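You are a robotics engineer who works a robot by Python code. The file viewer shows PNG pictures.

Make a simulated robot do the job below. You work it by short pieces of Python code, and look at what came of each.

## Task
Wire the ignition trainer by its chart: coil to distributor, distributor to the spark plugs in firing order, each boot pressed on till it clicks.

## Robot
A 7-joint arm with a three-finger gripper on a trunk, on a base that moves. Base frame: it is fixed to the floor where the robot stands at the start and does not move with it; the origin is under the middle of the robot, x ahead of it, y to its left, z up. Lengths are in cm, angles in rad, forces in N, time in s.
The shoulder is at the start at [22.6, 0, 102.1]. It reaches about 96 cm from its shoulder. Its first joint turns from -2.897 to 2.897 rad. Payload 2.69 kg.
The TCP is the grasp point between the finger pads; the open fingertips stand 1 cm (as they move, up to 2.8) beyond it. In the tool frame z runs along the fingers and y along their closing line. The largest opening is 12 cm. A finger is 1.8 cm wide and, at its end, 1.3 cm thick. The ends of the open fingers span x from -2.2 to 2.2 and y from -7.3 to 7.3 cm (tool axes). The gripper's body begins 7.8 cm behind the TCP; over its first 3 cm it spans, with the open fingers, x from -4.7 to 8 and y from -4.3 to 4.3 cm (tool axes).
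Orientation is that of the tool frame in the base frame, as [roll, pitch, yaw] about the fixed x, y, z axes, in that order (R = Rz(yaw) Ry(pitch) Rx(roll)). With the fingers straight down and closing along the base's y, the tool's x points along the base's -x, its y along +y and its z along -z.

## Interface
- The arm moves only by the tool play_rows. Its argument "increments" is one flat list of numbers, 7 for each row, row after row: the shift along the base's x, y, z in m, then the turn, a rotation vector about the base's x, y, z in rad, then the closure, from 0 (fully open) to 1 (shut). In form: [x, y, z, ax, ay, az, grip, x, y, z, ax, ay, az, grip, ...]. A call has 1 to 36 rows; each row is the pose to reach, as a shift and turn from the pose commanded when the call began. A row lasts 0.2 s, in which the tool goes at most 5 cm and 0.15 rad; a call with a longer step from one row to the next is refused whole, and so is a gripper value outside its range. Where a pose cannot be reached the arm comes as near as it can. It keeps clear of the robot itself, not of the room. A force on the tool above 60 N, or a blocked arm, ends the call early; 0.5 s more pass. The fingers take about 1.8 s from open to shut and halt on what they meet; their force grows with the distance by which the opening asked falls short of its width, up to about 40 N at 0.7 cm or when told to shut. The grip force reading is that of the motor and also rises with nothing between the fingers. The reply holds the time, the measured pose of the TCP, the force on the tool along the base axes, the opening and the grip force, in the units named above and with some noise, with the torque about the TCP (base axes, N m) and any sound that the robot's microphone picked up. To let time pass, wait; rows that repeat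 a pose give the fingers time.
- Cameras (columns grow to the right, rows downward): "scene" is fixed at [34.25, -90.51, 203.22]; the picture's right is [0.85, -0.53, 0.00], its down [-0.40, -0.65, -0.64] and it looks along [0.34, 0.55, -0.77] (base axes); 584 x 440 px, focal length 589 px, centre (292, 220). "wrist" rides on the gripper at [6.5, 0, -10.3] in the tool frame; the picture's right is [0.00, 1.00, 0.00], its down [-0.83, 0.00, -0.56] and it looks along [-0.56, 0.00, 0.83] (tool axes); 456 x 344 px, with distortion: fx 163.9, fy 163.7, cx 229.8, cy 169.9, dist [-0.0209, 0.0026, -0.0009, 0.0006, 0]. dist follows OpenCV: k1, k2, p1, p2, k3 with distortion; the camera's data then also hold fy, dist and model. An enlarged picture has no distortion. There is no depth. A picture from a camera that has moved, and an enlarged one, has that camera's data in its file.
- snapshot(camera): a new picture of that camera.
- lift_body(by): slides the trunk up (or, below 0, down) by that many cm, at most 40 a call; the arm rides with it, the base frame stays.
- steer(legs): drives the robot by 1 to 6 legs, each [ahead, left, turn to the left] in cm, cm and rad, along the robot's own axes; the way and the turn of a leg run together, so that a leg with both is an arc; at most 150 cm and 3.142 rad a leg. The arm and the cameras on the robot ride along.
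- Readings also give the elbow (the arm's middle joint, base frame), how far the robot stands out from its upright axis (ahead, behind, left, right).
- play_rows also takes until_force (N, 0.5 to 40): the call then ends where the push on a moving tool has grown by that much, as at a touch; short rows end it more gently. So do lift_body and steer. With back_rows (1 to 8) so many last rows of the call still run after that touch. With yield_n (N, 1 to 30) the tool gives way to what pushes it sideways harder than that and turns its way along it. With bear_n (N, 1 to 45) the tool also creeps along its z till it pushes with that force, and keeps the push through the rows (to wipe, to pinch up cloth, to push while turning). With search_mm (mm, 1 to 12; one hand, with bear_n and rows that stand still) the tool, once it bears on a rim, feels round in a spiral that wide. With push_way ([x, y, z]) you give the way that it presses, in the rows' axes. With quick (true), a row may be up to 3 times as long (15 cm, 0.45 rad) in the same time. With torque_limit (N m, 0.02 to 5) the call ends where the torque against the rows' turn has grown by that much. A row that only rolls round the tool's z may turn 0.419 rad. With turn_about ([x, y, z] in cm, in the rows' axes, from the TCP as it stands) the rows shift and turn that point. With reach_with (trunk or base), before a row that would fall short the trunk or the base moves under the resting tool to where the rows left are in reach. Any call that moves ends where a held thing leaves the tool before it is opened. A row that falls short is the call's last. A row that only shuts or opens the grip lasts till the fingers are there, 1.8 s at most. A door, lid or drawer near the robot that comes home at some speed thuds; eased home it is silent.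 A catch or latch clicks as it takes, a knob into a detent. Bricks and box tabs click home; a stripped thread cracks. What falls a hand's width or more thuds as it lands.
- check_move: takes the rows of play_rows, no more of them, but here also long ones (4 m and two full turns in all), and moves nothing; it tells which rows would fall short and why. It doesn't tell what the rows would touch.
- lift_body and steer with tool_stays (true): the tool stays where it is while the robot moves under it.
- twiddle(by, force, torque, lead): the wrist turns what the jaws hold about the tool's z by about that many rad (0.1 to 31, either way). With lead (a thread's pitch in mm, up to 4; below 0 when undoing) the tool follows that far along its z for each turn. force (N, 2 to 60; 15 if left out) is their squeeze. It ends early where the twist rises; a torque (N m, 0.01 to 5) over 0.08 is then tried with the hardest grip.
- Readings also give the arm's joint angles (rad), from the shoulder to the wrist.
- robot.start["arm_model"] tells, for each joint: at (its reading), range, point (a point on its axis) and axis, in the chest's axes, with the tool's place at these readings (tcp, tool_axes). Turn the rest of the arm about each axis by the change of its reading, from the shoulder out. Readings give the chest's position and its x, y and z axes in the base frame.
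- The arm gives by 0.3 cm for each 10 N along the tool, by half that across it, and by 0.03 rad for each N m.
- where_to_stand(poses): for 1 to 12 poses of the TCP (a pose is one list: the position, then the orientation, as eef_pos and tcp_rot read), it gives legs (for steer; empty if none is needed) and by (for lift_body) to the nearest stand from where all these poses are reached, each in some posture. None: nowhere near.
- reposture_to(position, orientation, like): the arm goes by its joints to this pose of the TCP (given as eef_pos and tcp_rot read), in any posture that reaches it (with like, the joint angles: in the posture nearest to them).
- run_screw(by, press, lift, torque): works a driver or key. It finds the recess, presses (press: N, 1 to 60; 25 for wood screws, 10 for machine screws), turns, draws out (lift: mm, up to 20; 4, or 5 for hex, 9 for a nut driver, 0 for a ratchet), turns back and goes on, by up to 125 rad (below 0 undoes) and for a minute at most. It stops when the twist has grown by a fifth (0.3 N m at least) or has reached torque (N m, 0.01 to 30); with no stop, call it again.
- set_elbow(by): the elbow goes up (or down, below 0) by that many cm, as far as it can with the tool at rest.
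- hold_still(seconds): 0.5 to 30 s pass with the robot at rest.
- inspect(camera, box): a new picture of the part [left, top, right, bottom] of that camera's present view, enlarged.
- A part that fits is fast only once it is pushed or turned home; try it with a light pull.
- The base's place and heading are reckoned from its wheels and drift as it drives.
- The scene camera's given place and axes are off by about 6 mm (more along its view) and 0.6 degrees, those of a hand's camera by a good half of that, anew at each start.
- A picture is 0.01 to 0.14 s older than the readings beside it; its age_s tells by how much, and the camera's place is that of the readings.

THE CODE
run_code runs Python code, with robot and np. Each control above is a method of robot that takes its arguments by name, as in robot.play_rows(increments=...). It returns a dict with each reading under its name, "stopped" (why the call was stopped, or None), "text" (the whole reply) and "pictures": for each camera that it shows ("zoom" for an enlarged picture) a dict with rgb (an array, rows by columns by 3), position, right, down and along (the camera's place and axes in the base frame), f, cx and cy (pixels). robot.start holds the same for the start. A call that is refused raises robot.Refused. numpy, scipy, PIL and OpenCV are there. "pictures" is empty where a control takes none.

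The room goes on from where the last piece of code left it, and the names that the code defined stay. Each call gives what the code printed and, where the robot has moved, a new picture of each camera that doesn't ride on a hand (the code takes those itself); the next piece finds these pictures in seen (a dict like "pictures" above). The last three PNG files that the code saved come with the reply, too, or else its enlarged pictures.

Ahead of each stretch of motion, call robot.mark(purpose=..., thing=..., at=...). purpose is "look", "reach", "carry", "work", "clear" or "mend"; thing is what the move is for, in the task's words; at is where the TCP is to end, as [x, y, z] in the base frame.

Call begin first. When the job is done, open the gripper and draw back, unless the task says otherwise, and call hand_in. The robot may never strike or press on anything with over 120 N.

Request:
begin()

```text
The code runs in /workdir/runs/start0.
clock: 0.0
eef_pos: [39.02, -39.76, 99.97]
tcp_rot: [-3.141, 0.002, -3.141]
ft_force: [-0.6, 0.2, -0.7]
moment: [0.0, 0.01, 0.0]
width: 11.97
finger_force: 0.1
joint angles: [0.086, 2.157, 1.391, 1.883, -2.18, -1.543, -2.014]
elbow: [51.49, -5.96, 122.32]
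trunk travel left (down, up): [-59.8, 1.5]
robot x, y, heading: [0.06, -0.01, -0.002]
stands out: [59.6, 30.6, 30.6, 48.0]
chest position: [12.61, 0.03, 101.99]
chest axes: [[1.0, 0.0, 0.0], [0.0, 1.0, 0.0], [0.0, 0.0, 1.0]]
at 0 s; pictures: scene
```

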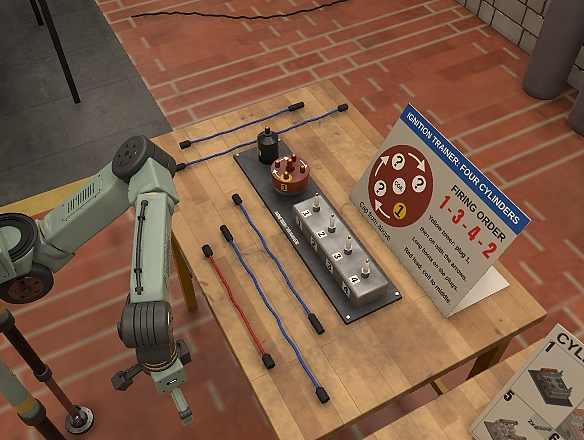

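```python
import numpy as np, cv2
from PIL import Image
print(robot.start.keys())
for k,v in robot.start.items():
    if k!='pictures': print(k, v)
print({k:{a:b for a,b in v.items() if a!='rgb'} for k,v in robot.start['pictures'].items()})
def save(name,pic):
    Image.fromarray(pic['rgb'] if isinstance(pic,dict) else pic).save(name)
r=robot.inspect(camera='scene',box=[340,90,550,330]); save('a.png',r['pictures']['zoom']); print(r['text'], {a:b for a,b in r['pictures']['zoom'].items() if a!='rgb'})
r=robot.inspect(camera='scene',box=[230,115,340,215]); save('b.png',r['pictures']['zoom'])
r=robot.inspect(camera='scene',box=[270,180,410,330]); save('c.png',r['pictures']['zoom'])
```

```text
dict_keys(['stopped', 'text', 'clock', 'eef_pos', 'tcp_rot', 'ft_force', 'moment', 'width', 'finger_force', 'joint angles', 'elbow', 'trunk travel left (down, up)', 'robot x, y, heading', 'stands out', 'chest position', 'chest axes', 'pictures', 'arm_model'])
stopped None
text clock: 0.0
eef_pos: [39.02, -39.76, 99.97]
tcp_rot: [-3.141, 0.002, -3.141]
ft_force: [-0.6, 0.2, -0.7]
moment: [0.0, 0.01, 0.0]
width: 11.97
finger_force: 0.1
joint angles: [0.086, 2.157, 1.391, 1.883, -2.18, -1.543, -2.014]
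elbow: [51.49, -5.96, 122.32]
trunk travel left (down, up): [-59.8, 1.5]
robot x, y, heading: [0.06, -0.01, -0.002]
stands out: [59.6, 30.6, 30.6, 48.0]
chest position: [12.61, 0.03, 101.99]
chest axes: [[1.0, 0.0, 0.0], [0.0, 1.0, 0.0], [0.0, 0.0, 1.0]]
clock 0.0
eef_pos [39.02, -39.76, 99.97]
tcp_rot [-3.141, 0.002, -3.141]
ft_force [-0.6, 0.2, -0.7]
moment [0.0, 0.01, 0.0]
width 11.97
finger_force 0.1
joint angles [0.086, 2.157, 1.391, 1.883, -2.18, -1.543, -2.014]
elbow [51.49, -5.96, 122.32]
trunk travel left (down, up) [-59.8, 1.5]
robot x, y, heading [0.06, -0.01, -0.002]
stands out [59.6, 30.6, 30.6, 48.0]
chest position [12.61, 0.03, 101.99]
chest axes [[1.0, 0.0, 0.0], [0.0, 1.0, 0.0], [0.0, 0.0, 1.0]]
arm_model {'at': [0.08587, 2.15688, 1.39138, 1.88286, -2.18009, -1.542, -2.01376], 'range': [[-2.86234, 2.86234], [-1.15192, 2.16421], [-2.56563, 2.56563], [0.03491, 2.56563], [-2.86234, 2.86234], [-2.00713, 2.00713], [-3.00197, 3.00197]], 'point': [[10.0, 0.0, 10.0], [10.0, 0.0, 0.0], [18.96, -0.77, 5.97], [39.24, -6.0, 20.43], [36.89, -17.7, 22.13], [26.39, -39.8, 21.43], [26.39, -39.8, 14.43]], 'axis': [[0.0, 0.0, -1.0], [-0.0858, -0.9963, 0.0], [0.8301, -0.0715, 0.5531], [0.5269, -0.2245, -0.8198], [-0.4287, -0.903, -0.0283], [-0.9034, 0.4289, 0.0001], [-0.0003, -0.0004, -1.0]], 'slides': [False, False, False, False, False, False, False], 'tcp': [26.39, -39.81, -2.11], 'tool_axes': [[-1.0, 0.0003, 0.0003], [0.0003, 1.0, -0.0004], [-0.0003, -0.0004, -1.0]]}
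{'scene': {'position': array([ 34.25, -90.51, 203.22]), 'right': array([ 0.851 , -0.5252,  0.    ]), 'down': array([-0.4032, -0.6534, -0.6407]), 'along': array([ 0.3365,  0.5452, -0.7678]), 'f': 588.8, 'cx': 292.0, 'cy': 220.0, 'age_s': 0.104}, 'wrist': {'position': array([ 32.49, -39.84, 110.24]), 'right': array([-0.004 ,  1.    ,  0.0011]), 'down': array([0.8321, 0.0027, 0.5546]), 'along': array([ 0.5546,  0.0031, -0.8321]), 'f': 163.9, 'cx': 229.8, 'cy': 169.9, 'fy': 163.7, 'dist': array([-0.0209,  0.0026, -0.0009,  0.0006,  0.    ]), 'model': 'radial', 'age_s': 0.121}}
1.83 times; it has an f, cx and cy of its own {'position': array([ 34.25, -90.51, 203.22]), 'right': array([ 0.851 , -0.5252,  0.    ]), 'down': array([-0.4032, -0.6534, -0.6407]), 'along': array([ 0.3365,  0.5452, -0.7678]), 'f': 1079.5, 'cx': 48.7, 'cy': 238.3, 'age_s': 0.104}
at 0 s; pictures: a.png, b.png, c.png
```

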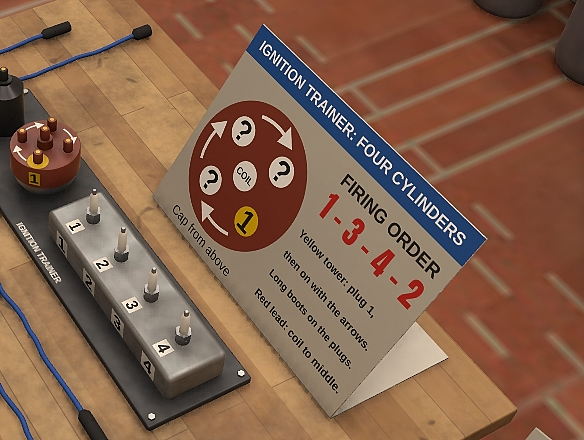

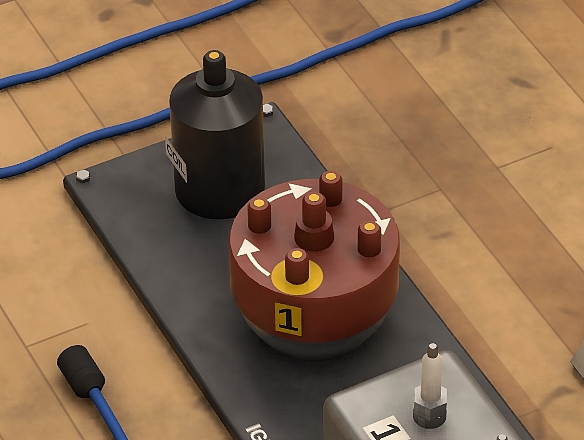

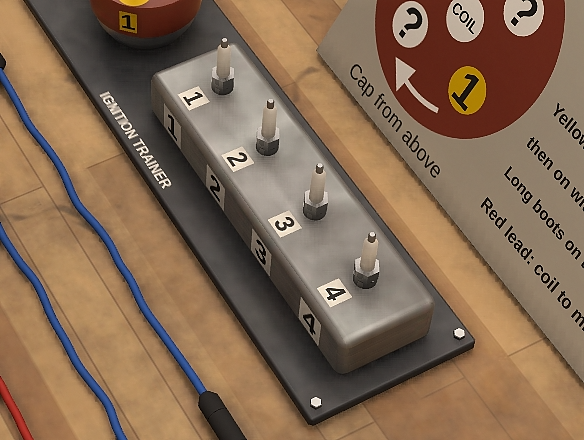

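```python
r=robot.inspect(camera='scene',box=[185,180,345,415]); save('a.png',r['pictures']['zoom'])
r=robot.inspect(camera='scene',box=[165,85,360,190]); save('b.png',r['pictures']['zoom'])
r=robot.snapshot(camera='wrist'); save('c.png',r['pictures']['wrist']); print(r['text'])
```

```text
taken
at 0 s; pictures: a.png, b.png, c.png
```

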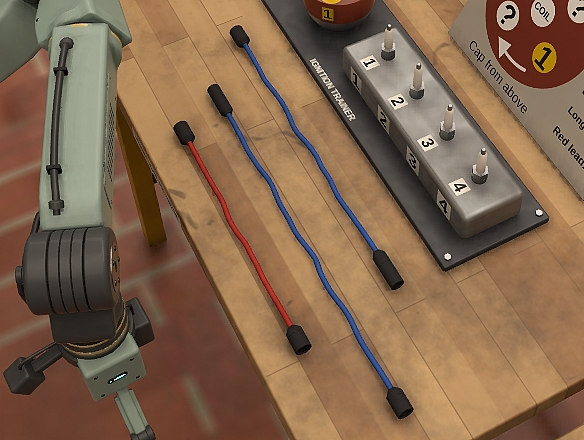

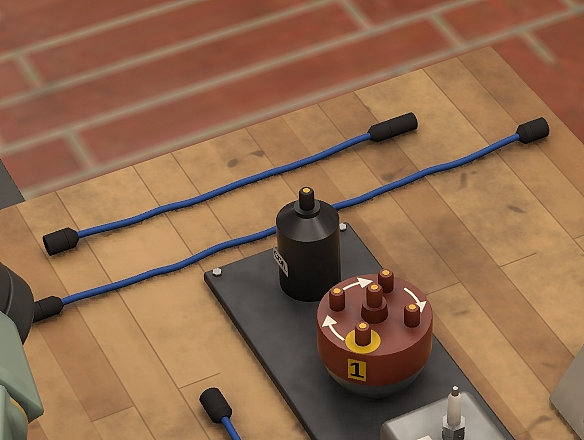

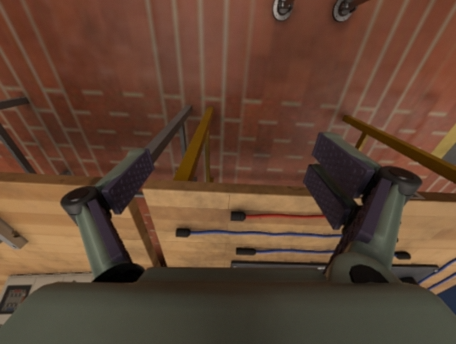

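```python
r=robot.inspect(camera='wrist',box=[160,185,290,283]); W0=r['pictures']['zoom']; save('a.png',W0); print(r['text'],{a:b for a,b in W0.items() if a!='rgb'})
r=robot.inspect(camera='scene',box=[245,300,345,410]); S1=r['pictures']['zoom']; save('b.png',S1); print({a:b for a,b in S1.items() if a!='rgb'})
r=robot.inspect(camera='scene',box=[185,185,285,265]); S2=r['pictures']['zoom']; save('c.png',S2); print({a:b for a,b in S2.items() if a!='rgb'})
```

```text
3.46 times; it has an f, cx and cy of its own {'position': array([ 32.49, -39.84, 110.24]), 'right': array([-0.004 ,  1.    ,  0.0011]), 'down': array([0.8321, 0.0027, 0.5546]), 'along': array([ 0.5546,  0.0031, -0.8321]), 'f': 566.8, 'cx': 245.2, 'cy': -51.7, 'age_s': 0.121}
{'position': array([ 34.25, -90.51, 203.22]), 'right': array([ 0.851 , -0.5252,  0.    ]), 'down': array([-0.4032, -0.6534, -0.6407]), 'along': array([ 0.3365,  0.5452, -0.7678]), 'f': 2355.3, 'cx': 280.0, 'cy': -320.0, 'age_s': 0.104}
{'position': array([ 34.25, -90.51, 203.22]), 'right': array([ 0.851 , -0.5252,  0.    ]), 'down': array([-0.4032, -0.6534, -0.6407]), 'along': array([ 0.3365,  0.5452, -0.7678]), 'f': 3238.5, 'cx': 605.5, 'cy': 192.5, 'age_s': 0.104}
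at 0 s; pictures: a.png, b.png, c.png
```

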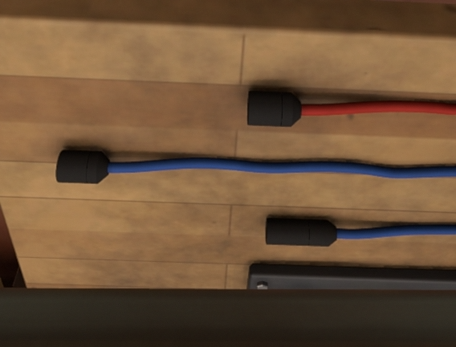

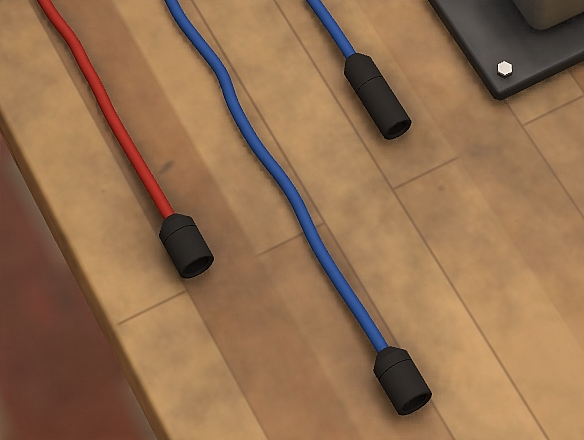

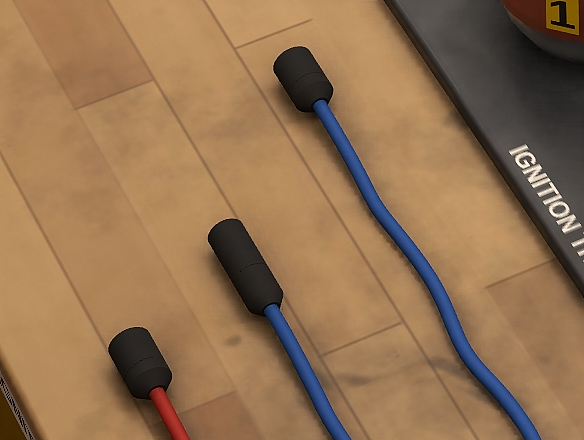

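```python
def ray(p,u,v):
    if 'dist' in p and p.get('dist') is not None and np.any(p['dist']):
        K=np.array([[p['f'],0,p['cx']],[0,p.get('fy',p['f']),p['cy']],[0,0,1.]])
        x,y=cv2.undistortPoints(np.array([[[u,v]]],float),K,np.array(p['dist'],float))[0,0]
    else:
        x=(u-p['cx'])/p['f']; y=(v-p['cy'])/p.get('fy',p['f'])
    d=x*np.array(p['right'])+y*np.array(p['down'])+np.array(p['along'])
    return np.array(p['position'],float), d/np.linalg.norm(d)
def onz(p,u,v,z):
    o,d=ray(p,u,v); return o+d*(z-o[2])/d[2]
def tri(*obs):
    A=np.zeros((3,3));b=np.zeros(3);rs=[ray(*o) for o in obs]
    for o,d in rs:
        M=np.eye(3)-np.outer(d,d);A+=M;b+=M@o
    X=np.linalg.solve(A,b)
    return X,[round(float(np.linalg.norm(np.cross(X-o,d))),2) for o,d in rs]
def proj(p,X):
    q=np.array(X,float)-p['position']
    z=q@p['along']
    x=(q@p['right'])/z; y=(q@p['down'])/z
    if 'dist' in p and p.get('dist') is not None:
        k1,k2,p1,p2,k3=p['dist']; r2=x*x+y*y; s=1+k1*r2+k2*r2*r2+k3*r2**3
        x,y=x*s+2*p1*x*y+p2*(r2+2*x*x), y*s+p1*(r2+2*y*y)+2*p2*x*y
    return np.array([p['cx']+p['f']*x,p['cy']+p.get('fy',p['f'])*y])
np.set_printoptions(precision=2,suppress=True)
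print('red neck',tri((W0,301,110),(S1,168,215)))
print('blue long neck',tri((W0,109,167),(S1,383,349)))
print('blue mid neck',tri((W0,337,233),(S1,352,56)))
print('screw',tri((W0,262,286),(S1,505,68)))
print('seam',tri((W0,244,35),(S1,118,324)))
print('seam',tri((W0,231,205),(S1,394,188)))
```

```text
red neck (array([ 60.48, -36.35,  86.3 ]), [0.16, 0.16])
blue long neck (array([ 66.19, -49.01,  86.39]), [0.1, 0.1])
blue mid neck (array([ 74.46, -32.96,  86.15]), [0.36, 0.36])
screw (array([ 81.21, -38.52,  86.79]), [0.32, 0.32])
seam (array([ 55.35, -39.91,  85.06]), [0.15, 0.15])
seam (array([ 72.2 , -40.94,  85.31]), [0.26, 0.26])
at 0 s; pictures: none, as the robot has not moved
```

```python
r=robot.inspect(camera='scene',box=[275,85,360,135]); S3=r['pictures']['zoom']; save('a.png',S3)
r=robot.inspect(camera='scene',box=[160,125,240,185]); S4=r['pictures']['zoom']; save('b.png',S4)
r=robot.inspect(camera='scene',box=[245,120,325,200]); S5=r['pictures']['zoom']; save('c.png',S5)
```

```text
at 0 s; pictures: a.png, b.png, c.png
```

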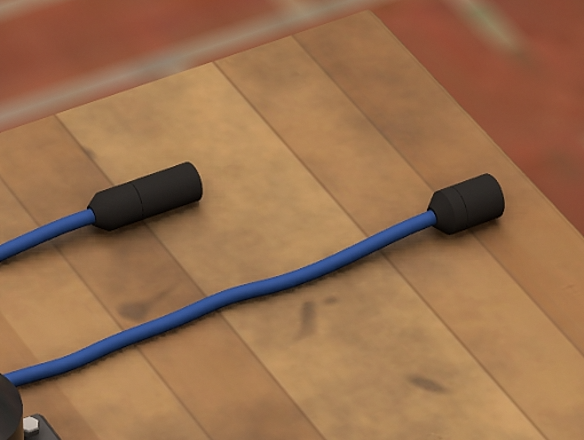

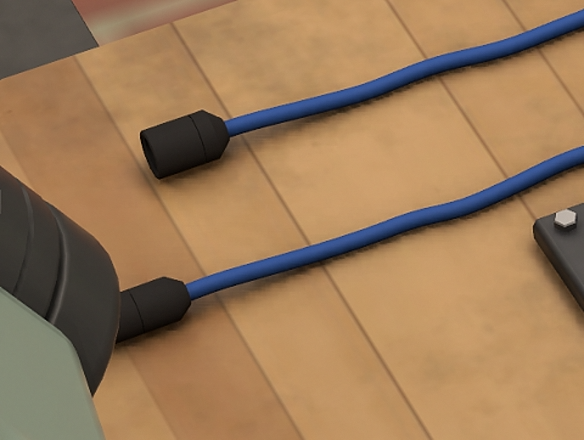

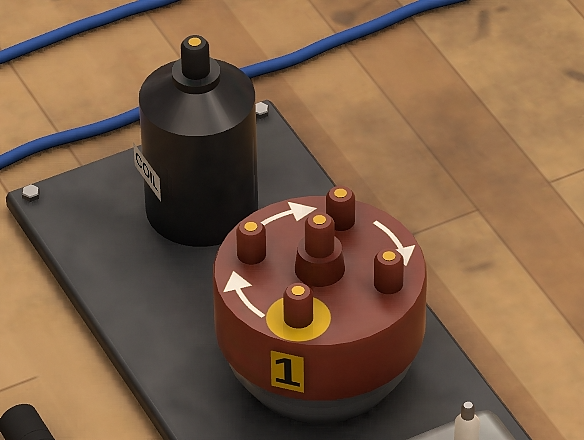

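```python
r=robot.inspect(camera='scene',box=[295,190,385,290]); S6=r['pictures']['zoom']; save('a.png',S6)
r=robot.inspect(camera='scene',box=[100,330,220,430]); S7=r['pictures']['zoom']; save('b.png',S7)
r=robot.inspect(camera='wrist',box=[280,110,456,290]); W1=r['pictures']['zoom']; save('c.png',W1)
```

```text
at 0 s; pictures: a.png, b.png, c.png
```

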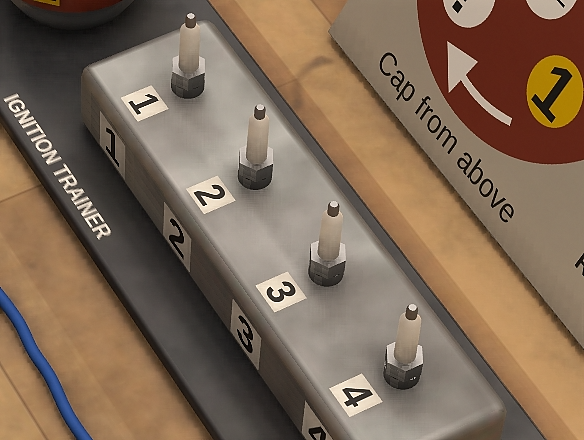

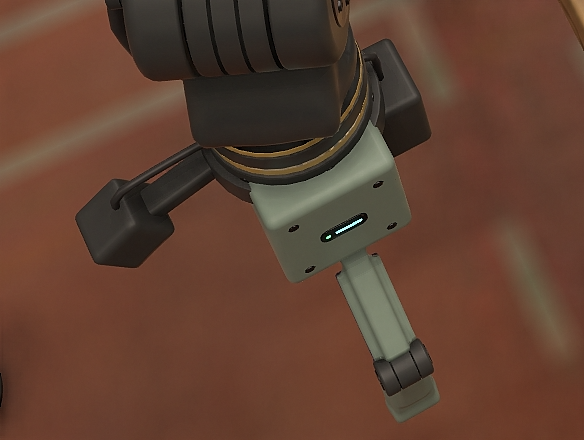

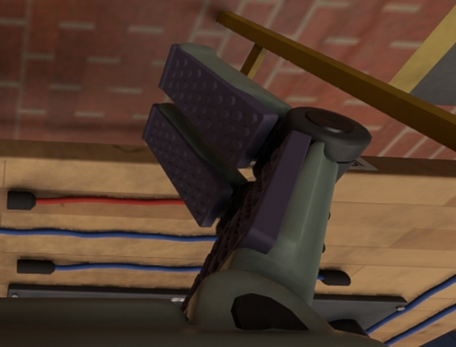

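```python
ZB=86.3
L={
 'red':dict(a=(onz(S1,168,215,ZB),onz(S1,197,266,ZB)), b=(onz(S2,157,392,ZB),onz(S2,126,340,ZB))),
 'b_long_near':dict(short=(onz(S1,383,349,ZB),onz(S1,413,403,ZB)), long=(onz(S2,271,309,ZB),onz(S2,224,231,ZB))),
 'b_mid_near':dict(long=(onz(S1,352,56,ZB),onz(S1,398,128,ZB)), short=(onz(S2,319,103,ZB),onz(S2,290,60,ZB))),
 'b_far':dict(long=(onz(S3,91,215,ZB),onz(S3,195,181,ZB)), short=(onz(S4,228,128,ZB),onz(S4,150,154,ZB))),
 'b_far2':dict(short=(onz(S3,433,217,ZB),onz(S3,496,195,ZB)), long=(onz(S4,188,292,ZB),onz(S4,118,316,ZB))),
}
for k,v in L.items():
    ns=[]
    for e,(n,m) in v.items():
        d=m-n; print(k,e,n,m,'len %.2f'%np.linalg.norm(d),'dir %.1f'%np.degrees(np.arctan2(d[1],d[0]))); ns.append(n)
    print('   cable',np.linalg.norm(ns[0]-ns[1]))
for nm,(p,u,v) in dict(s1=(S1,505,68),s2=(S5,31,190),s3=(S5,261,107)).items(): print(nm,onz(p,u,v,86.8))
S0=robot.start['pictures']['scene']
print('table corners',onz(S3,372,11,85),onz(S0,546,314,85),onz(S0,153,138,85),onz(S0,316,440,85))
print('chart',onz(S0,346,197,85),onz(S0,446,318,85),onz(S0,509,285,85))
for z in [88,90,92,94,96,98,100]:
    print(z,'coil',onz(S5,194,42,z)[:2],'mid',onz(S5,319,219,z)[:2],'t1',onz(S5,298,290,z)[:2],'p1',onz(S6,190,16,z)[:2],'p4',onz(S6,413,308,z)[:2])
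```

```text
red a [ 60.42 -36.52  86.3 ] [ 60.25 -39.93  86.3 ] len 3.41 dir -92.9
red b [62.32 -6.84 86.3 ] [62.44 -3.49 86.3 ] len 3.36 dir 88.0
   cable 29.737903378702928
b_long_near short [ 66.16 -49.07  86.3 ] [ 65.86 -52.33  86.3 ] len 3.27 dir -95.1
b_long_near long [68.86 -5.36 86.3 ] [69.15 -0.15 86.3 ] len 5.22 dir 86.8
   cable 43.79049771311998
b_mid_near long [ 74.31 -33.42  86.3 ] [ 74.   -38.65  86.3 ] len 5.24 dir -93.5
b_mid_near short [76.7   4.53 86.3 ] [76.83  7.73 86.3 ] len 3.20 dir 87.7
   cable 38.02585927620212
b_far long [107.75  30.77  86.3 ] [112.96  30.32  86.3 ] len 5.24 dir -4.8
b_far short [76.   32.88 86.3 ] [72.72 33.14 86.3 ] len 3.29 dir 175.6
   cable 31.818614688070067
b_far2 short [120.66  22.63  86.3 ] [123.93  22.41  86.3 ] len 3.28 dir -4.0
b_far2 long [70.71 25.31 86.3 ] [67.88 25.54 86.3 ] len 2.84 dir 175.5
   cable 50.02733091674596
s1 [ 81.09 -38.87  86.8 ]
s2 [84.83 20.87 86.8 ]
s3 [98.16 20.04 86.8 ]
table corners [127.74  37.88  85.  ] [121.1  -61.39  85.  ] [67.66 41.93 85.  ] [ 60.14 -57.69  85.  ]
chart [102.74  -7.34  85.  ] [100.76 -50.08  85.  ] [119.63 -51.1   85.  ]
88 coil [97.08 25.15] mid [95.72 10.2 ] t1 [92.21  6.47] p1 [95.11 -4.41] p4 [ 93.64 -28.95]
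90 coil [95.99 23.14] mid [94.65  8.45] t1 [91.2   4.78] p1 [94.06 -5.9 ] p4 [ 92.61 -30.02]
92 coil [94.9  21.13] mid [93.59  6.7 ] t1 [90.19  3.1 ] p1 [93.  -7.4] p4 [ 91.58 -31.09]
94 coil [93.81 19.12] mid [92.52  4.95] t1 [89.19  1.42] p1 [91.94 -8.89] p4 [ 90.55 -32.16]
96 coil [92.72 17.12] mid [91.45  3.2 ] t1 [88.18 -0.27] p1 [ 90.89 -10.39] p4 [ 89.52 -33.23]
98 coil [91.63 15.11] mid [90.39  1.46] t1 [87.18 -1.95] p1 [ 89.83 -11.88] p4 [ 88.49 -34.29]
100 coil [90.54 13.1 ] mid [89.32 -0.29] t1 [86.17 -3.63] p1 [ 88.77 -13.38] p4 [ 87.46 -35.36]
at 0 s; pictures: none, as the robot has not moved
```

```python
from scipy.spatial.transform import Rotation as Rot, Slerp
AM=robot.start['arm_model']
Q0=np.array(AM['at']); QR=np.array(AM['range']); JP=np.array(AM['point']); JA=np.array(AM['axis']); JA/=np.linalg.norm(JA,axis=1)[:,None]
T0=np.array(AM['tcp']); R0=Rot.from_matrix(np.array(AM['tool_axes']).T).as_matrix()
def rotm(a,t):
    K=np.array([[0,-a[2],a[1]],[a[2],0,-a[0]],[-a[1],a[0],0]]); return np.eye(3)+np.sin(t)*K+(1-np.cos(t))*K@K
def fk(q,chest=(12.61,0.03,101.99),hd=0.):
    R=rotm([0,0,1],hd);t=np.array(chest,float);P=[];A=[]
    for i in range(7):
        P.append(R@JP[i]+t);A.append(R@JA[i])
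        Ri=rotm(JA[i],q[i]-Q0[i]); t=t+R@(JP[i]-Ri@JP[i]); R=R@Ri
    return R@T0+t,R@R0,np.array(P),np.array(A)
p,R,P,A=fk(Q0);print(p,Rot.from_matrix(R).as_euler('xyz'));print(P)
p,R,P,A=fk(np.zeros(7));print(p,R);print(P,A)
def pose(r): return np.array(r['eef_pos'],float),Rot.from_euler('xyz',r['tcp_rot']).as_matrix()
p,R=pose(robot.start)
im=S7['rgb'].copy()
for X in [(0,0,0),(6.5,0,-10.3),(0,-6,1),(0,-7.3,1),(8,-4.3,-7.8),(8,4.3,-7.8),(-4.7,-4.3,-7.8),(-4.7,4.3,-7.8),(-4.7,-4.3,-10.8),(4.7,-4.3,-7.8),(0,0,-23.5)]:
    u=proj(S7,p+R@np.array(X)); cv2.circle(im,tuple(int(a) for a in u),3,(255,255,0),-1); cv2.putText(im,str(X),tuple(int(a) for a in u),0,0.35,(255,255,255))
save('a.png',im)
# finger pad corners on the plane y_tool=+6
def ontool(pic,u,v,p,R,y):
    o,d=ray(pic,u,v);o=R.T@(o-p);d=R.T@d; return o+d*(y-o[1])/d[1]
for uv in [(174,46),(159,87),(240,167),(264,118),(155,106),(143,137),(199,226),(215,194)]: print(uv,ontool(W1,*uv,p,R,6.0))
print('front edge',onz(S1,0,100,85),onz(S1,172,440,85),onz(S2,0,345,85))
r=robot.inspect(camera='wrist',box=[295,120,395,235]); W2=r['pictures']['zoom']; save('b.png',W2)
r=robot.inspect(camera='wrist',box=[55,135,165,235]); W3=r['pictures']['zoom']; save('c.png',W3)
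```

```text
[ 39.   -39.78  99.88] [-3.14 -0.    3.14]
[[ 22.61   0.03 111.99]
 [ 22.61   0.03 101.99]
 [ 31.57  -0.74 107.96]
 [ 51.85  -5.97 122.42]
 [ 49.5  -17.67 124.12]
 [ 39.   -39.77 123.42]
 [ 39.   -39.77 116.42]]
[22.59  0.02  6.45] [[-1.  0. -0.]
 [ 0.  1. -0.]
 [ 0. -0. -1.]]
[[ 22.61   0.03 111.99]
 [ 22.61   0.03 101.99]
 [ 22.61   0.03  91.2 ]
 [ 26.13   0.03  65.99]
 [ 22.6    0.03  54.47]
 [ 22.59   0.02  29.99]
 [ 22.58   0.02  22.99]] [[ 0.  0. -1.]
 [-0. -1.  0.]
 [-0. -0. -1.]
 [-0. -1.  0.]
 [-0. -0. -1.]
 [ 0. -1.  0.]
 [-0. -0. -1.]]
(174, 46) [2.52 6.   0.18]
(159, 87) [0.79 6.   0.3 ]
(240, 167) [ 1.04  6.   -4.49]
(264, 118) [ 2.51  6.   -4.39]
(155, 106) [-0.01  6.    0.16]
(143, 137) [-1.71  6.    0.31]
(199, 226) [-1.65  6.   -4.29]
(215, 194) [-0.26  6.   -4.24]
front edge [ 56.15 -24.69  85.  ] [ 54.55 -47.03  85.  ] [57.72  0.25 85.  ]
at 0 s; pictures: a.png, b.png, c.png
```

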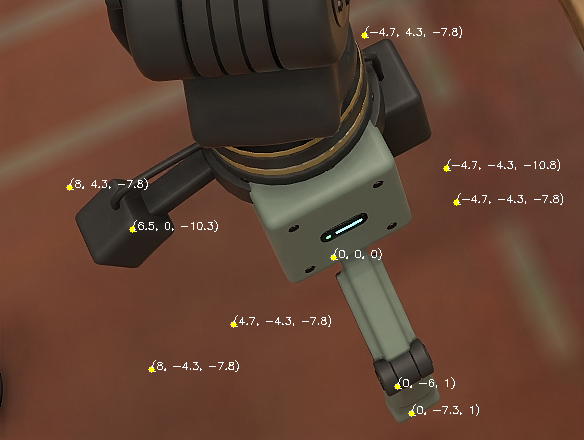

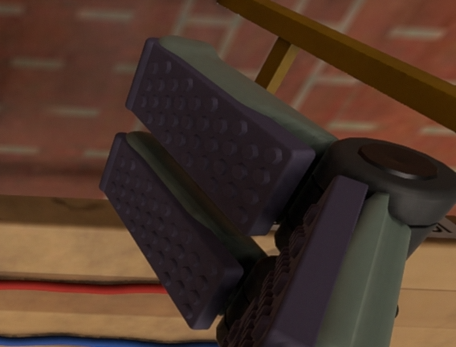

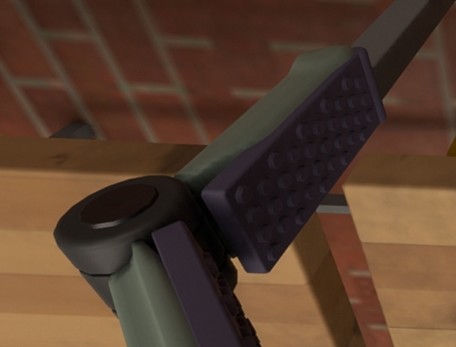

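```python
D=np.radians
def Rae(az,el):
    az,el=D(az),D(el)
    z=np.array([np.cos(el)*np.cos(az),np.cos(el)*np.sin(az),-np.sin(el)])
    x=np.array([np.sin(el)*np.cos(az),np.sin(el)*np.sin(az),np.cos(el)])
    return np.array([x,np.cross(z,x),z]).T
def ik(p,R,q,chest,hd=0.,it=60,pref=0.0):
    q=np.array(q,float)
    for i in range(it):
        pp,RR,P,A=fk(q,chest,hd)
        e=np.r_[(p-pp)/30,Rot.from_matrix(R@RR.T).as_rotvec()]
        n=np.linalg.norm(e)
        if n<2e-4 and (pref==0 or i>8): break
        J=np.vstack([np.cross(A,pp-P).T/30,A.T])
        if n>0.5:e*=0.5/n
        free=np.ones(7,bool)
        for k in range(3):
            Jf=J*free; Ji=Jf.T@np.linalg.inv(Jf@Jf.T+1e-4*np.eye(6)); dq=Ji@e
            if pref and i<8:
                m=QR.mean(1);h=(QR[:,1]-QR[:,0])/2; g=-((q-m)/h)**5/h
                dq+=pref*((np.eye(7)-Ji@Jf)@(g*free))
            bad=((q+dq>QR[:,1])|(q+dq<QR[:,0]))&free&((q>=QR[:,1]-1e-6)|(q<=QR[:,0]+1e-6))
            if not bad.any():break
            free&=~bad
        q=np.clip(q+dq,QR[:,0],QR[:,1])
    return q,n<2e-3,P
rng=np.random.default_rng(0)
def sols(p,R,chest,n=60,hd=0.):
    out=[]
    for i in range(n):
        q,ok,P=ik(np.array(p,float),R,rng.uniform(QR[:,0],QR[:,1]),chest,hd)
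        if ok: out.append((q,P[3],P[5]))
    return out
def show(name,p,R,chest,n=60):
    S=[s for s in sols(p,R,chest,n) if s[1][2]>104]
    print(name,len(S))
    g={}
    for q,e,w in S:
        key=(np.sign(q[2]),np.sign(q[5])); m=min(np.min(q[[0,2,4,5,6]]-QR[[0,2,4,5,6],0]),np.min(QR[[0,2,3,4,5,6],1]-q[[0,2,3,4,5,6]]))
        sc=min(m,0.4)+0.01*e[2]
        if key not in g or sc>g[key][0]: g[key]=(sc,q,e,w)
    for k,v in sorted(g.items()): print('    ',v[1],'elbow',v[2].round(0),'wrist',v[3].round(0))
import time;t=time.time()
ch=(12.6+16,0,102)
for cam in ['top','below']:
    print('=====',cam)
    def pick(azm,a): return Rae(azm+180,90+a) if cam=='top' else Rae(azm,90-a)
    def place(az,a): return Rae(az,a) if cam=='top' else Rae(az+180,180-a)
    show('red b pick',[62.4,-6,88],pick(88,15),ch,40)
    show('mid place',[89,2,99],place(-40,15),ch,40)
    show('T2 lead pick',[76.7,4,88],pick(88,45),ch,40)
    show('T2 place',[92.5,-3,98.5],place(90,45),ch,40)
    show('T4 lead pick',[120,22,88],pick(-4,45),ch,40)
    show('T4 place',[94,5,98.5],place(-115,45),ch,40)
    show('plug place',[87,-20,100],place(0,15),ch,40)
print(time.time()-t)
```

```text
===== top
red b pick 8
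     [ 1.89  2.16 -1.38  2.55 -0.83  1.04  2.11] elbow [ 33. -29. 123.] wrist [ 62. -12. 111.]
     [-0.8   1.61  1.25  2.54 -1.91 -1.97  2.96] elbow [ 66.  23. 105.] wrist [ 62. -12. 111.]
     [-0.93  2.1   1.37  2.55  1.11  1.51  0.01] elbow [ 60.  23. 121.] wrist [ 62. -12. 111.]
mid place 10
     [ 0.63  2.16 -1.78  2.26  0.93 -1.93 -0.88] elbow [ 65. -15. 121.] wrist [ 72.  17. 105.]
     [ 0.63  2.16 -1.78  2.26 -2.21  1.93  2.26] elbow [ 65. -15. 122.] wrist [ 72.  17. 105.]
     [-1.56  2.16  1.78  2.26  1.77 -0.29 -0.51] elbow [ 42.  30. 121.] wrist [ 72.  17. 105.]
     [-1.6   1.85  1.61  2.26  0.54  0.08  0.86] elbow [ 41.  35. 112.] wrist [ 72.  17. 105.]
T2 lead pick 9
     [ 1.36  2.13 -1.81  2.18  2.86 -0.76 -1.48] elbow [ 48. -30. 120.] wrist [ 76. -13. 105.]
     [ 1.35  2.16 -1.83  2.18 -0.23  0.75  1.62] elbow [ 48. -29. 121.] wrist [ 76. -13. 105.]
     [-0.71  2.16  1.83  2.18 -1.73 -1.81 -2.86] elbow [ 64.  17. 121.] wrist [ 76. -13. 105.]
     [-0.71  2.16  1.83  2.18  1.41  1.81  0.28] elbow [ 64.  17. 121.] wrist [ 76. -13. 105.]
T2 place 11
     [ 1.09  1.89 -1.59  1.44  2.64 -1.35  1.84] elbow [ 58. -29. 113.] wrist [ 93. -20. 115.]
     [ 1.07  2.06 -1.8   1.44 -0.26  1.28 -1.47] elbow [ 57. -26. 118.] wrist [ 92. -20. 115.]
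     [-0.34  2.14  1.9   1.44 -1.71 -2.    0.7 ] elbow [ 69.   7. 120.] wrist [ 93. -20. 115.]
T4 lead pick 8
     [ 0.05  1.74 -1.86  0.82  1.24 -0.98  1.04] elbow [ 74.   2. 107.] wrist [103.  23. 105.]
     [ 0.03  1.78 -1.97  0.82 -1.81  0.93 -2.09] elbow [ 74.   2. 108.] wrist [103.  23. 105.]
     [-0.74  1.73  1.84  0.82 -1.9  -0.7   0.04] elbow [ 67.  21. 107.] wrist [103.  23. 105.]
T4 place 6
     [-0.81  1.87  1.71  0.98 -2.66 -1.8  -1.41] elbow [ 65.  23. 112.] wrist [101.  20. 115.]
     [-0.79  1.64  1.28  0.98  0.85  1.94  1.54] elbow [ 66.  23. 106.] wrist [101.  20. 115.]
plug place 7
     [ 1.88  1.79 -1.52  2.4   0.49 -0.52 -1.77] elbow [ 31. -35. 110.] wrist [ 64. -20. 106.]
     [ 1.88  1.81 -1.53  2.4  -2.67  0.51  1.39] elbow [ 31. -34. 111.] wrist [ 64. -20. 106.]
     [-0.54  2.16  1.67  2.4  -0.67 -1.59  1.06] elbow [ 66.  13. 122.] wrist [ 64. -20. 106.]
     [-0.55  2.11  1.65  2.4   2.49  1.62 -2.04] elbow [ 67.  13. 120.] wrist [ 64. -20. 106.]
===== below
red b pick 10
     [ 1.89  2.16 -1.38  2.55  2.31 -1.04  2.11] elbow [ 33. -29. 123.] wrist [ 62. -12. 111.]
     [ 1.89  2.15 -1.38  2.55 -0.84  1.05 -1.02] elbow [ 33. -29. 122.] wrist [ 62. -12. 111.]
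     [-0.94  2.13  1.38  2.54 -2.04 -1.48  0.03] elbow [ 59.  22. 122.] wrist [ 62. -12. 111.]
mid place 15
     [ 0.64  2.13 -1.76  2.26  0.9  -1.96  2.24] elbow [ 66. -16. 120.] wrist [ 72.  17. 105.]
     [ 0.63  2.16 -1.78  2.26 -2.21  1.93 -0.88] elbow [ 65. -15. 121.] wrist [ 72.  17. 105.]
     [-1.56  2.15  1.77  2.26  1.78 -0.28  2.62] elbow [ 42.  30. 121.] wrist [ 72.  17. 105.]
     [-1.56  2.16  1.78  2.26 -1.38  0.29 -0.51] elbow [ 42.  30. 122.] wrist [ 72.  17. 105.]
T2 lead pick 6
     [ 1.35  2.16 -1.83  2.18 -0.23  0.75 -1.52] elbow [ 48. -29. 121.] wrist [ 76. -13. 105.]
     [-0.71  2.14  1.82  2.18  1.42  1.83 -2.86] elbow [ 64.  18. 121.] wrist [ 76. -13. 105.]
T2 place 9
     [ 1.07  1.69 -1.37  1.44  2.39 -1.46 -1.14] elbow [ 59. -30. 107.] wrist [ 92. -20. 115.]
     [ 1.08  2.02 -1.75  1.44 -0.32  1.29  1.71] elbow [ 57. -27. 117.] wrist [ 92. -20. 115.]
     [-0.35  2.13  1.89  1.44 -1.7  -2.01 -2.45] elbow [ 69.   7. 120.] wrist [ 92. -20. 115.]
     [-0.34  2.14  1.91  1.44  1.43  1.99  0.7 ] elbow [ 69.   7. 120.] wrist [ 92. -20. 115.]
T4 lead pick 6
     [ 0.02  1.81 -2.05  0.82  1.4  -0.9  -2.08] elbow [ 74.   3. 109.] wrist [103.  23. 105.]
     [ 0.03  1.78 -1.96  0.82 -1.82  0.94  1.05] elbow [ 74.   2. 108.] wrist [103.  23. 105.]
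     [-0.57  1.96  2.55  0.82 -2.86 -0.5  -2.75] elbow [ 69.  17. 113.] wrist [103.  23. 105.]
     [-0.57  1.95  2.54  0.82  0.3   0.5   0.39] elbow [ 69.  17. 113.] wrist [103.  23. 105.]
T4 place 4
     [-0.72  2.07  2.15  0.98  0.11  1.74 -1.2 ] elbow [ 65.  19. 118.] wrist [101.  20. 115.]
plug place 4
     [ 1.88  1.85 -1.54  2.4  -2.72  0.49 -1.67] elbow [ 31. -34. 112.] wrist [ 64. -20. 106.]
     [-0.55  2.12  1.65  2.4  -0.65 -1.61 -2.05] elbow [ 67.  13. 121.] wrist [ 64. -20. 106.]
     [-0.54  2.16  1.67  2.4   2.47  1.58  1.06] elbow [ 66.  13. 122.] wrist [ 64. -20. 106.]
15.436960697174072
at 0 s; pictures: none, as the robot has not moved
```

```python
from scipy.interpolate import PchipInterpolator, CubicSpline
def Rz(a): return rotm([0,0,1],D(a))
def Ry(a): return rotm([0,1,0],D(a))
def Rx(a): return rotm([1,0,0],D(a))
def rv(R): return Rot.from_matrix(R).as_rotvec()
ST=dict(p=np.array(robot.start['eef_pos'],float),R=Rot.from_euler('xyz',robot.start['tcp_rot']).as_matrix(),g=0.0,last=robot.start)
LOG=[]
def gfor(w): return float(np.clip(1-w/12.,0,1))
def timed(fn,v=3.2,w=0.125,n=400,ease=3,minrows=2):
    # fn(u)->(p,R,g), u in 0..1 ; rows with eased speed
    us=np.linspace(0,1,n);S=[fn(u) for u in us]
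    ds=np.array([max(np.linalg.norm(S[i+1][0]-S[i][0])/v,np.linalg.norm(rv(S[i+1][1]@S[i][1].T))/w,1e-6) for i in range(n-1)])
    s=np.r_[0,np.cumsum(ds)];tot=s[-1]
    N=max(minrows,int(np.ceil(tot+ease*0.9)))
    k=np.arange(N)+0.5; sp=np.minimum(1,np.minimum(k,N-k)/max(ease,1e-6)); sp=np.sin(sp*np.pi/2)
    c=np.cumsum(sp)/sp.sum()*tot
    return [fn(float(np.interp(x,s,us))) for x in c]
def through(wps,start=None,**kw):
    # wps: list of (p,R,g); smooth curve from the commanded pose through them
    W=[start or (ST['p'],ST['R'],ST['g'])]+[(np.array(a,float),b,c) for a,b,c in wps]
    d=[max(np.linalg.norm(W[i+1][0]-W[i][0])/3.2,np.linalg.norm(rv(W[i+1][1]@W[i][1].T))/0.125,1e-3)**0.7 for i in range(len(W)-1)]
    t=np.r_[0,np.cumsum(d)];t/=t[-1]
    qs=[Rot.from_matrix(x[1]).as_quat() for x in W]
    for i in range(1,len(qs)):
        if qs[i]@qs[i-1]<0: qs[i]=-qs[i]
    fp=PchipInterpolator(t,np.array([x[0] for x in W]));fq=PchipInterpolator(t,np.array(qs));fg=PchipInterpolator(t,[x[2] for x in W])
    return timed(lambda u:(fp(u),Rot.from_quat(fq(u)).as_matrix(),float(np.clip(fg(u),0,1))),**kw)
def flat(rows,p0,R0_):
    out=[]
    for p,R,g in rows: out+=list((p-p0)/100)+list(rv(R@R0_.T))+[g]
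    return [float(x) for x in out]
def brief(r):
    return {k:r.get(k) for k in ['stopped','clock','eef_pos','tcp_rot','ft_force','moment','width','finger_force','joint angles','elbow']}
def play(rows,verbose=True,**kw):
    n=len(rows);k=int(np.ceil(n/36));m=int(np.ceil(n/k))
    for i in range(0,n,m):
        ch=rows[i:i+m]
        r=robot.play_rows(increments=flat(ch,ST['p'],ST['R']),**kw);ST['last']=r;LOG.append(r['text'])
        pm,Rm=pose(r);ST['g']=ch[-1][2]
        err=np.linalg.norm(pm-ch[-1][0]);ea=np.linalg.norm(rv(Rm@ch[-1][1].T))
        if r['stopped'] or 'bear_n' in kw or 'yield_n' in kw or err>1.0:
            ST['p'],ST['R']=pm,Rm
        else: ST['p'],ST['R']=ch[-1][0],ch[-1][1]
        if verbose and (i+m>=n or r['stopped']): print(r['text']);print('off',(pm-ch[-1][0]).round(2),'ang %.3f'%ea)
        if r['stopped'] or (err>1.0 and 'bear_n' not in kw):
            if not r['stopped'] and i+m<n: print(r['text']);print('fell short',err)
            break
    return r
def chest():
    r=ST['last'];return r['chest position'],r['robot x, y, heading'][2]
def sim(rows,every=4,ch=None,q=None,hd=None):
    c,h=chest();c=ch if ch is not None else c;h=hd if hd is not None else h
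    q=np.array(ST['last']['joint angles']) if q is None else q
    for i,(p,R,g) in enumerate(rows):
        q,ok,P=ik(p,R,q,c,h,pref=0.02)
        if i%every==0 or i==len(rows)-1 or not ok: print(i,'' if ok else 'FAIL',p.round(1),q,'elb',P[3].round(0),'wr',P[5].round(0))
    return q
def chk(rows):
    k=max(1,int(np.ceil(len(rows)/36)));rr=rows[::-1][::k][::-1]
    print(robot.check_move(increments=flat(rr,ST['p'],ST['R']))['text'])
def Bf(tilt,azt,aztool): return Rz(azt)@Ry(tilt)@Rz(-azt)@Rz(aztool)
TIP=2.8
def grip(alpha,s0,t0):
    # tool pose in the boot frame (origin at the mouth's middle, z toward the cable, x = way the tool points)
    Rg=Rae(0,alpha);return np.array([-t0,0,s0])-Rg[:,2]*TIP,Rg
def tool_of(m,B,G): return np.array(m,float)+B@G[0],B@G[1]
G=grip(15,2.1,-0.48)
pa,Ra=tool_of([60.27,-39.8,86.3],Bf(90,87,87),G);print(pa)
rows=through([(pa+[0,1.5,7.5],Ra,gfor(5))])
print(len(rows));q=sim(rows);chk(rows)
def bootpath(keys,G,g=1.0,**kw):
    K=np.array(keys,float) # mouth xyz, tilt, azt, aztool
    d=[max(np.linalg.norm(K[i+1,:3]-K[i,:3])/3.2,np.linalg.norm(rv(Bf(*K[i+1,3:])@Bf(*K[i,3:]).T))/0.125,1e-3)**0.7 for i in range(len(K)-1)]
    t=np.r_[0,np.cumsum(d)];t/=t[-1];f=PchipInterpolator(t,K)
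    def fn(u):
        k=f(u);p,R=tool_of(k[:3],Bf(*k[3:]),G);return p,R,g
    return timed(fn,**kw)
rr=bootpath([[60.3,-39.8,86.3,90,87,87],[61,-36,97,85,87,87],[65,-8,116,65,120,80],[78,13,114,40,170,65],[91.1,14.1,103,0,175,55]],G)
print(len(rr));sim(rr,q=q)
```

```text
[ 60.42 -36.98  88.52]
16
0  [ 39.5 -39.7  99.9] [ 0.08  2.12  1.37  1.89 -2.15 -1.57 -2.  ] elb [ 52.  -6. 122.] wr [ 39. -40. 123.]
4  [ 45.3 -38.5  98.8] [-0.01  1.95  1.28  1.91 -1.96 -1.65 -1.52] elb [ 56.  -3. 116.] wr [ 44. -37. 122.]
8  [ 51.2 -37.3  97.7] [-0.11  1.81  1.23  1.91 -1.83 -1.66 -0.94] elb [ 57.   0. 112.] wr [ 50. -34. 121.]
12  [ 57.2 -36.1  96.6] [-0.19  1.7   1.21  1.84 -1.76 -1.65 -0.3 ] elb [ 58.   4. 108.] wr [ 57. -31. 120.]
15  [ 60.4 -35.5  96. ] [-0.22  1.66  1.21  1.77 -1.74 -1.64  0.02] elb [ 58.   5. 106.] wr [ 61. -29. 119.]
every row is in reach
32
0  [ 60.5 -36.9  89.3] [-0.21  1.58  1.32  1.8  -1.64 -1.56  0.02] elb [ 59.   4. 103.] wr [ 61. -31. 112.]
4  [ 61.2 -33.2  99.8] [-0.22  1.76  1.19  1.7  -1.83 -1.75  0.06] elb [ 58.   4. 110.] wr [ 61. -29. 123.]
8  [ 61.5 -25.3 109. ] [-0.36  1.95  1.07  1.71 -1.9  -1.91  0.04] elb [ 55.   9. 117.] wr [ 58. -24. 132.]
12  [ 61.9 -15.4 116.1] [-0.6   2.14  0.98  1.78 -1.88 -2.01  0.06] elb [ 48.  14. 123.] wr [ 53. -19. 138.]
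13 FAIL [ 62.1 -12.6 117.5] [-0.69  2.16  0.95  1.83 -1.84 -2.01  0.09] elb [ 47.  16. 124.] wr [ 52. -17. 138.]
14 FAIL [ 62.4  -9.8 118.4] [-0.78  2.16  0.92  1.9  -1.78 -2.01  0.12] elb [ 45.  18. 124.] wr [ 51. -15. 137.]
15 FAIL [ 62.9  -6.9 118.7] [-0.87  2.16  0.91  1.96 -1.7  -2.01  0.15] elb [ 43.  20. 124.] wr [ 51. -13. 136.]
16 FAIL [ 63.6  -4.3 118.6] [-0.93  2.16  0.93  2.02 -1.61 -2.01  0.18] elb [ 42.  21. 124.] wr [ 51. -12. 134.]
17 FAIL [ 64.4  -2.  118.4] [-0.98  2.16  0.95  2.07 -1.51 -2.01  0.21] elb [ 41.  22. 124.] wr [ 51. -12. 132.]
18 FAIL [ 65.4   0.2 118.1] [-1.02  2.16  1.    2.11 -1.39 -2.01  0.25] elb [ 40.  23. 124.] wr [ 52. -11. 130.]
19 FAIL [ 66.5   2.4 117.8] [-1.05  2.16  1.06  2.14 -1.27 -2.01  0.29] elb [ 40.  24. 124.] wr [ 53. -10. 127.]
20 FAIL [ 67.8   4.5 117.5] [-1.06  2.16  1.13  2.16 -1.14 -2.01  0.34] elb [ 40.  24. 123.] wr [ 54.  -9. 125.]
21 FAIL [ 69.3   6.6 117.1] [-1.06  2.16  1.22  2.15 -1.01 -2.01  0.4 ] elb [ 40.  24. 123.] wr [ 56.  -8. 123.]
22 FAIL [ 71.1   8.6 116.7] [-1.05  2.16  1.32  2.13 -0.88 -2.01  0.48] elb [ 40.  24. 123.] wr [ 58.  -8. 120.]
23 FAIL [ 73.2  10.4 116.2] [-1.01  2.16  1.42  2.09 -0.77 -2.01  0.56] elb [ 41.  23. 123.] wr [ 61.  -7. 118.]
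24 FAIL [ 75.8  11.3 115.7] [-0.94  2.16  1.52  2.02 -0.72 -2.01  0.67] elb [ 43.  22. 122.] wr [ 64.  -7. 117.]
28  [ 85.5  12.2 109.6] [-0.76  2.08  1.7   1.76 -0.7  -1.83  1.11] elb [ 48.  19. 119.] wr [ 72.  -7. 113.]
31  [ 89.8  12.3 105.8] [-0.68  2.    1.74  1.59 -0.73 -1.74  1.35] elb [ 50.  18. 116.] wr [ 77.  -6. 112.]
at 0 s; pictures: scene
```

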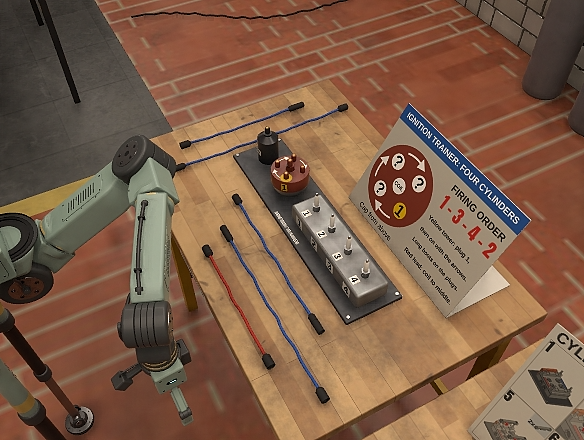

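```python
robot.mark(purpose='reach',thing='red lead, boot for the coil',at=[60.4,-37.0,88.5])
r=play(through([(pa+[0,1.5,6.5],Ra,gfor(4.6))]))
def snap(cam='wrist'): return robot.snapshot(camera=cam)['pictures'][cam]
def zoom(cam,X,half,base=None):
    base=base or snap(cam); u=proj(base,X) if len(X)==3 else np.array(X,float)
    H,Wd=base['rgb'].shape[:2]; hw=half; hh=half*H/Wd
    u[0]=np.clip(u[0],hw,Wd-hw);u[1]=np.clip(u[1],hh,H-hh)
    z=robot.inspect(camera=cam,box=[int(round(u[0]-hw)),int(round(u[1]-hh)),int(round(u[0]+hw)),int(round(u[1]+hh))])['pictures']['zoom']
    z['tcp']=pose(ST['last']);return z
w=snap();save('a.png',w)
A1=zoom('wrist',[60.3,-38,88.5],55,w);save('b.png',A1)
A2=zoom('scene',[60.3,-38,90],49);save('c.png',A2)
```

```text
clock: 4.2
eef_pos: [60.46, -35.45, 95.23]
tcp_rot: [-3.141, 0.258, 1.52]
ft_force: [0.7, 0.2, -0.4]
moment: [0.02, 0.01, -0.02]
width: 4.57
finger_force: 0.0
joint angles: [-0.204, 1.606, 1.192, 1.784, -1.696, -1.674, 0.014]
elbow: [58.26, 4.25, 104.71]
joints allow a turn about the tool's z of: [2.967, -3.142]
trunk travel left (down, up): [-59.8, 1.5]
robot x, y, heading: [0.06, -0.01, -0.002]
stands out: [66.8, 30.6, 30.6, 38.6]
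chest position: [12.51, -0.05, 102.16]
chest axes: [[1.0, 0.0, 0.0], [0.0, 1.0, 0.0], [0.0, 0.0, 1.0]]
off [0.04 0.03 0.21] ang 0.004
at 4 s; pictures: scene, a.png, b.png, c.png
```

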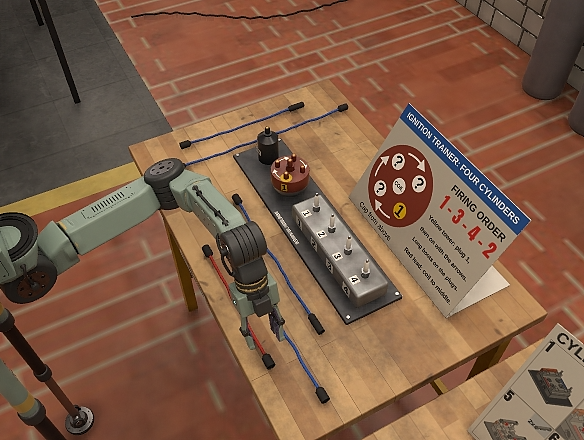

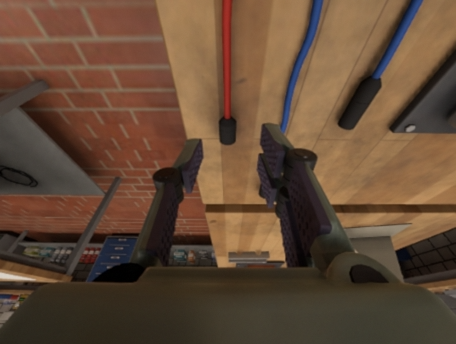

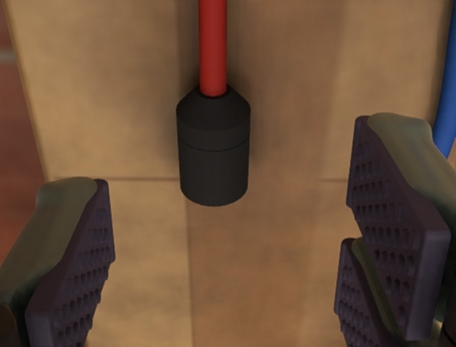

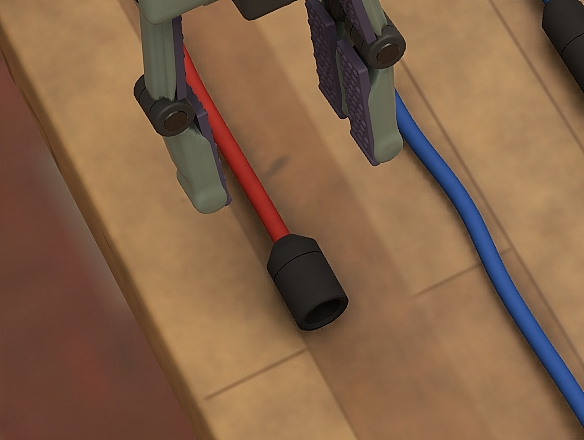

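```python
from scipy.optimize import least_squares
pA,RA=pose(ST['last'])
print('cam in tool',RA.T@(A1['position']-pA),RA.T@A1['right'],RA.T@A1['along'])
ps,Rs=pose(robot.start)
print('cam in tool',Rs.T@(W2['position']-ps),Rs.T@W2['right'],Rs.T@W2['along'])
for uv,y in [((108,181),-2.285),((115,259),-2.285),((356,119),2.285),((347,203),2.285),((342,241),2.285),((335,303),2.285)]: print(uv,ontool(A1,*uv,pA,RA,y))
for pic,uv,y in [(W3,(367,48),-6),(W3,(386,118),-6),(W2,(147,39),6),(W2,(125,105),6),(W2,(116,134),6),(W2,(100,186),6)]: print(uv,ontool(pic,*uv,ps,Rs,y))
w=snap()
F1=zoom('wrist',[190,150],24,w);save('a.png',F1)
F2=zoom('wrist',[266,150],42,w);save('b.png',F2)
F3=zoom('wrist',[228,132],24,w);save('c.png',F3)
```

```text
cam in tool [  6.39  -0.16 -10.09] [ 0.  1. -0.] [-0.56  0.    0.83]
cam in tool [  6.51  -0.08 -10.28] [ 0.  1. -0.] [-0.55  0.    0.83]
(108, 181) [ 1.33 -2.29  1.72]
(115, 259) [-0.31 -2.29  1.65]
(356, 119) [2.4  2.29 2.08]
(347, 203) [0.76 2.29 2.01]
(342, 241) [-0.11  2.29  2.08]
(335, 303) [-1.61  2.29  2.06]
(367, 48) [ 1.14 -6.    0.62]
(386, 118) [-0.63 -6.    0.54]
(147, 39) [2.52 6.   0.33]
(125, 105) [0.79 6.   0.37]
(116, 134) [-0.06  6.    0.36]
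(100, 186) [-1.74  6.    0.34]
at 4 s; pictures: a.png, b.png, c.png
```

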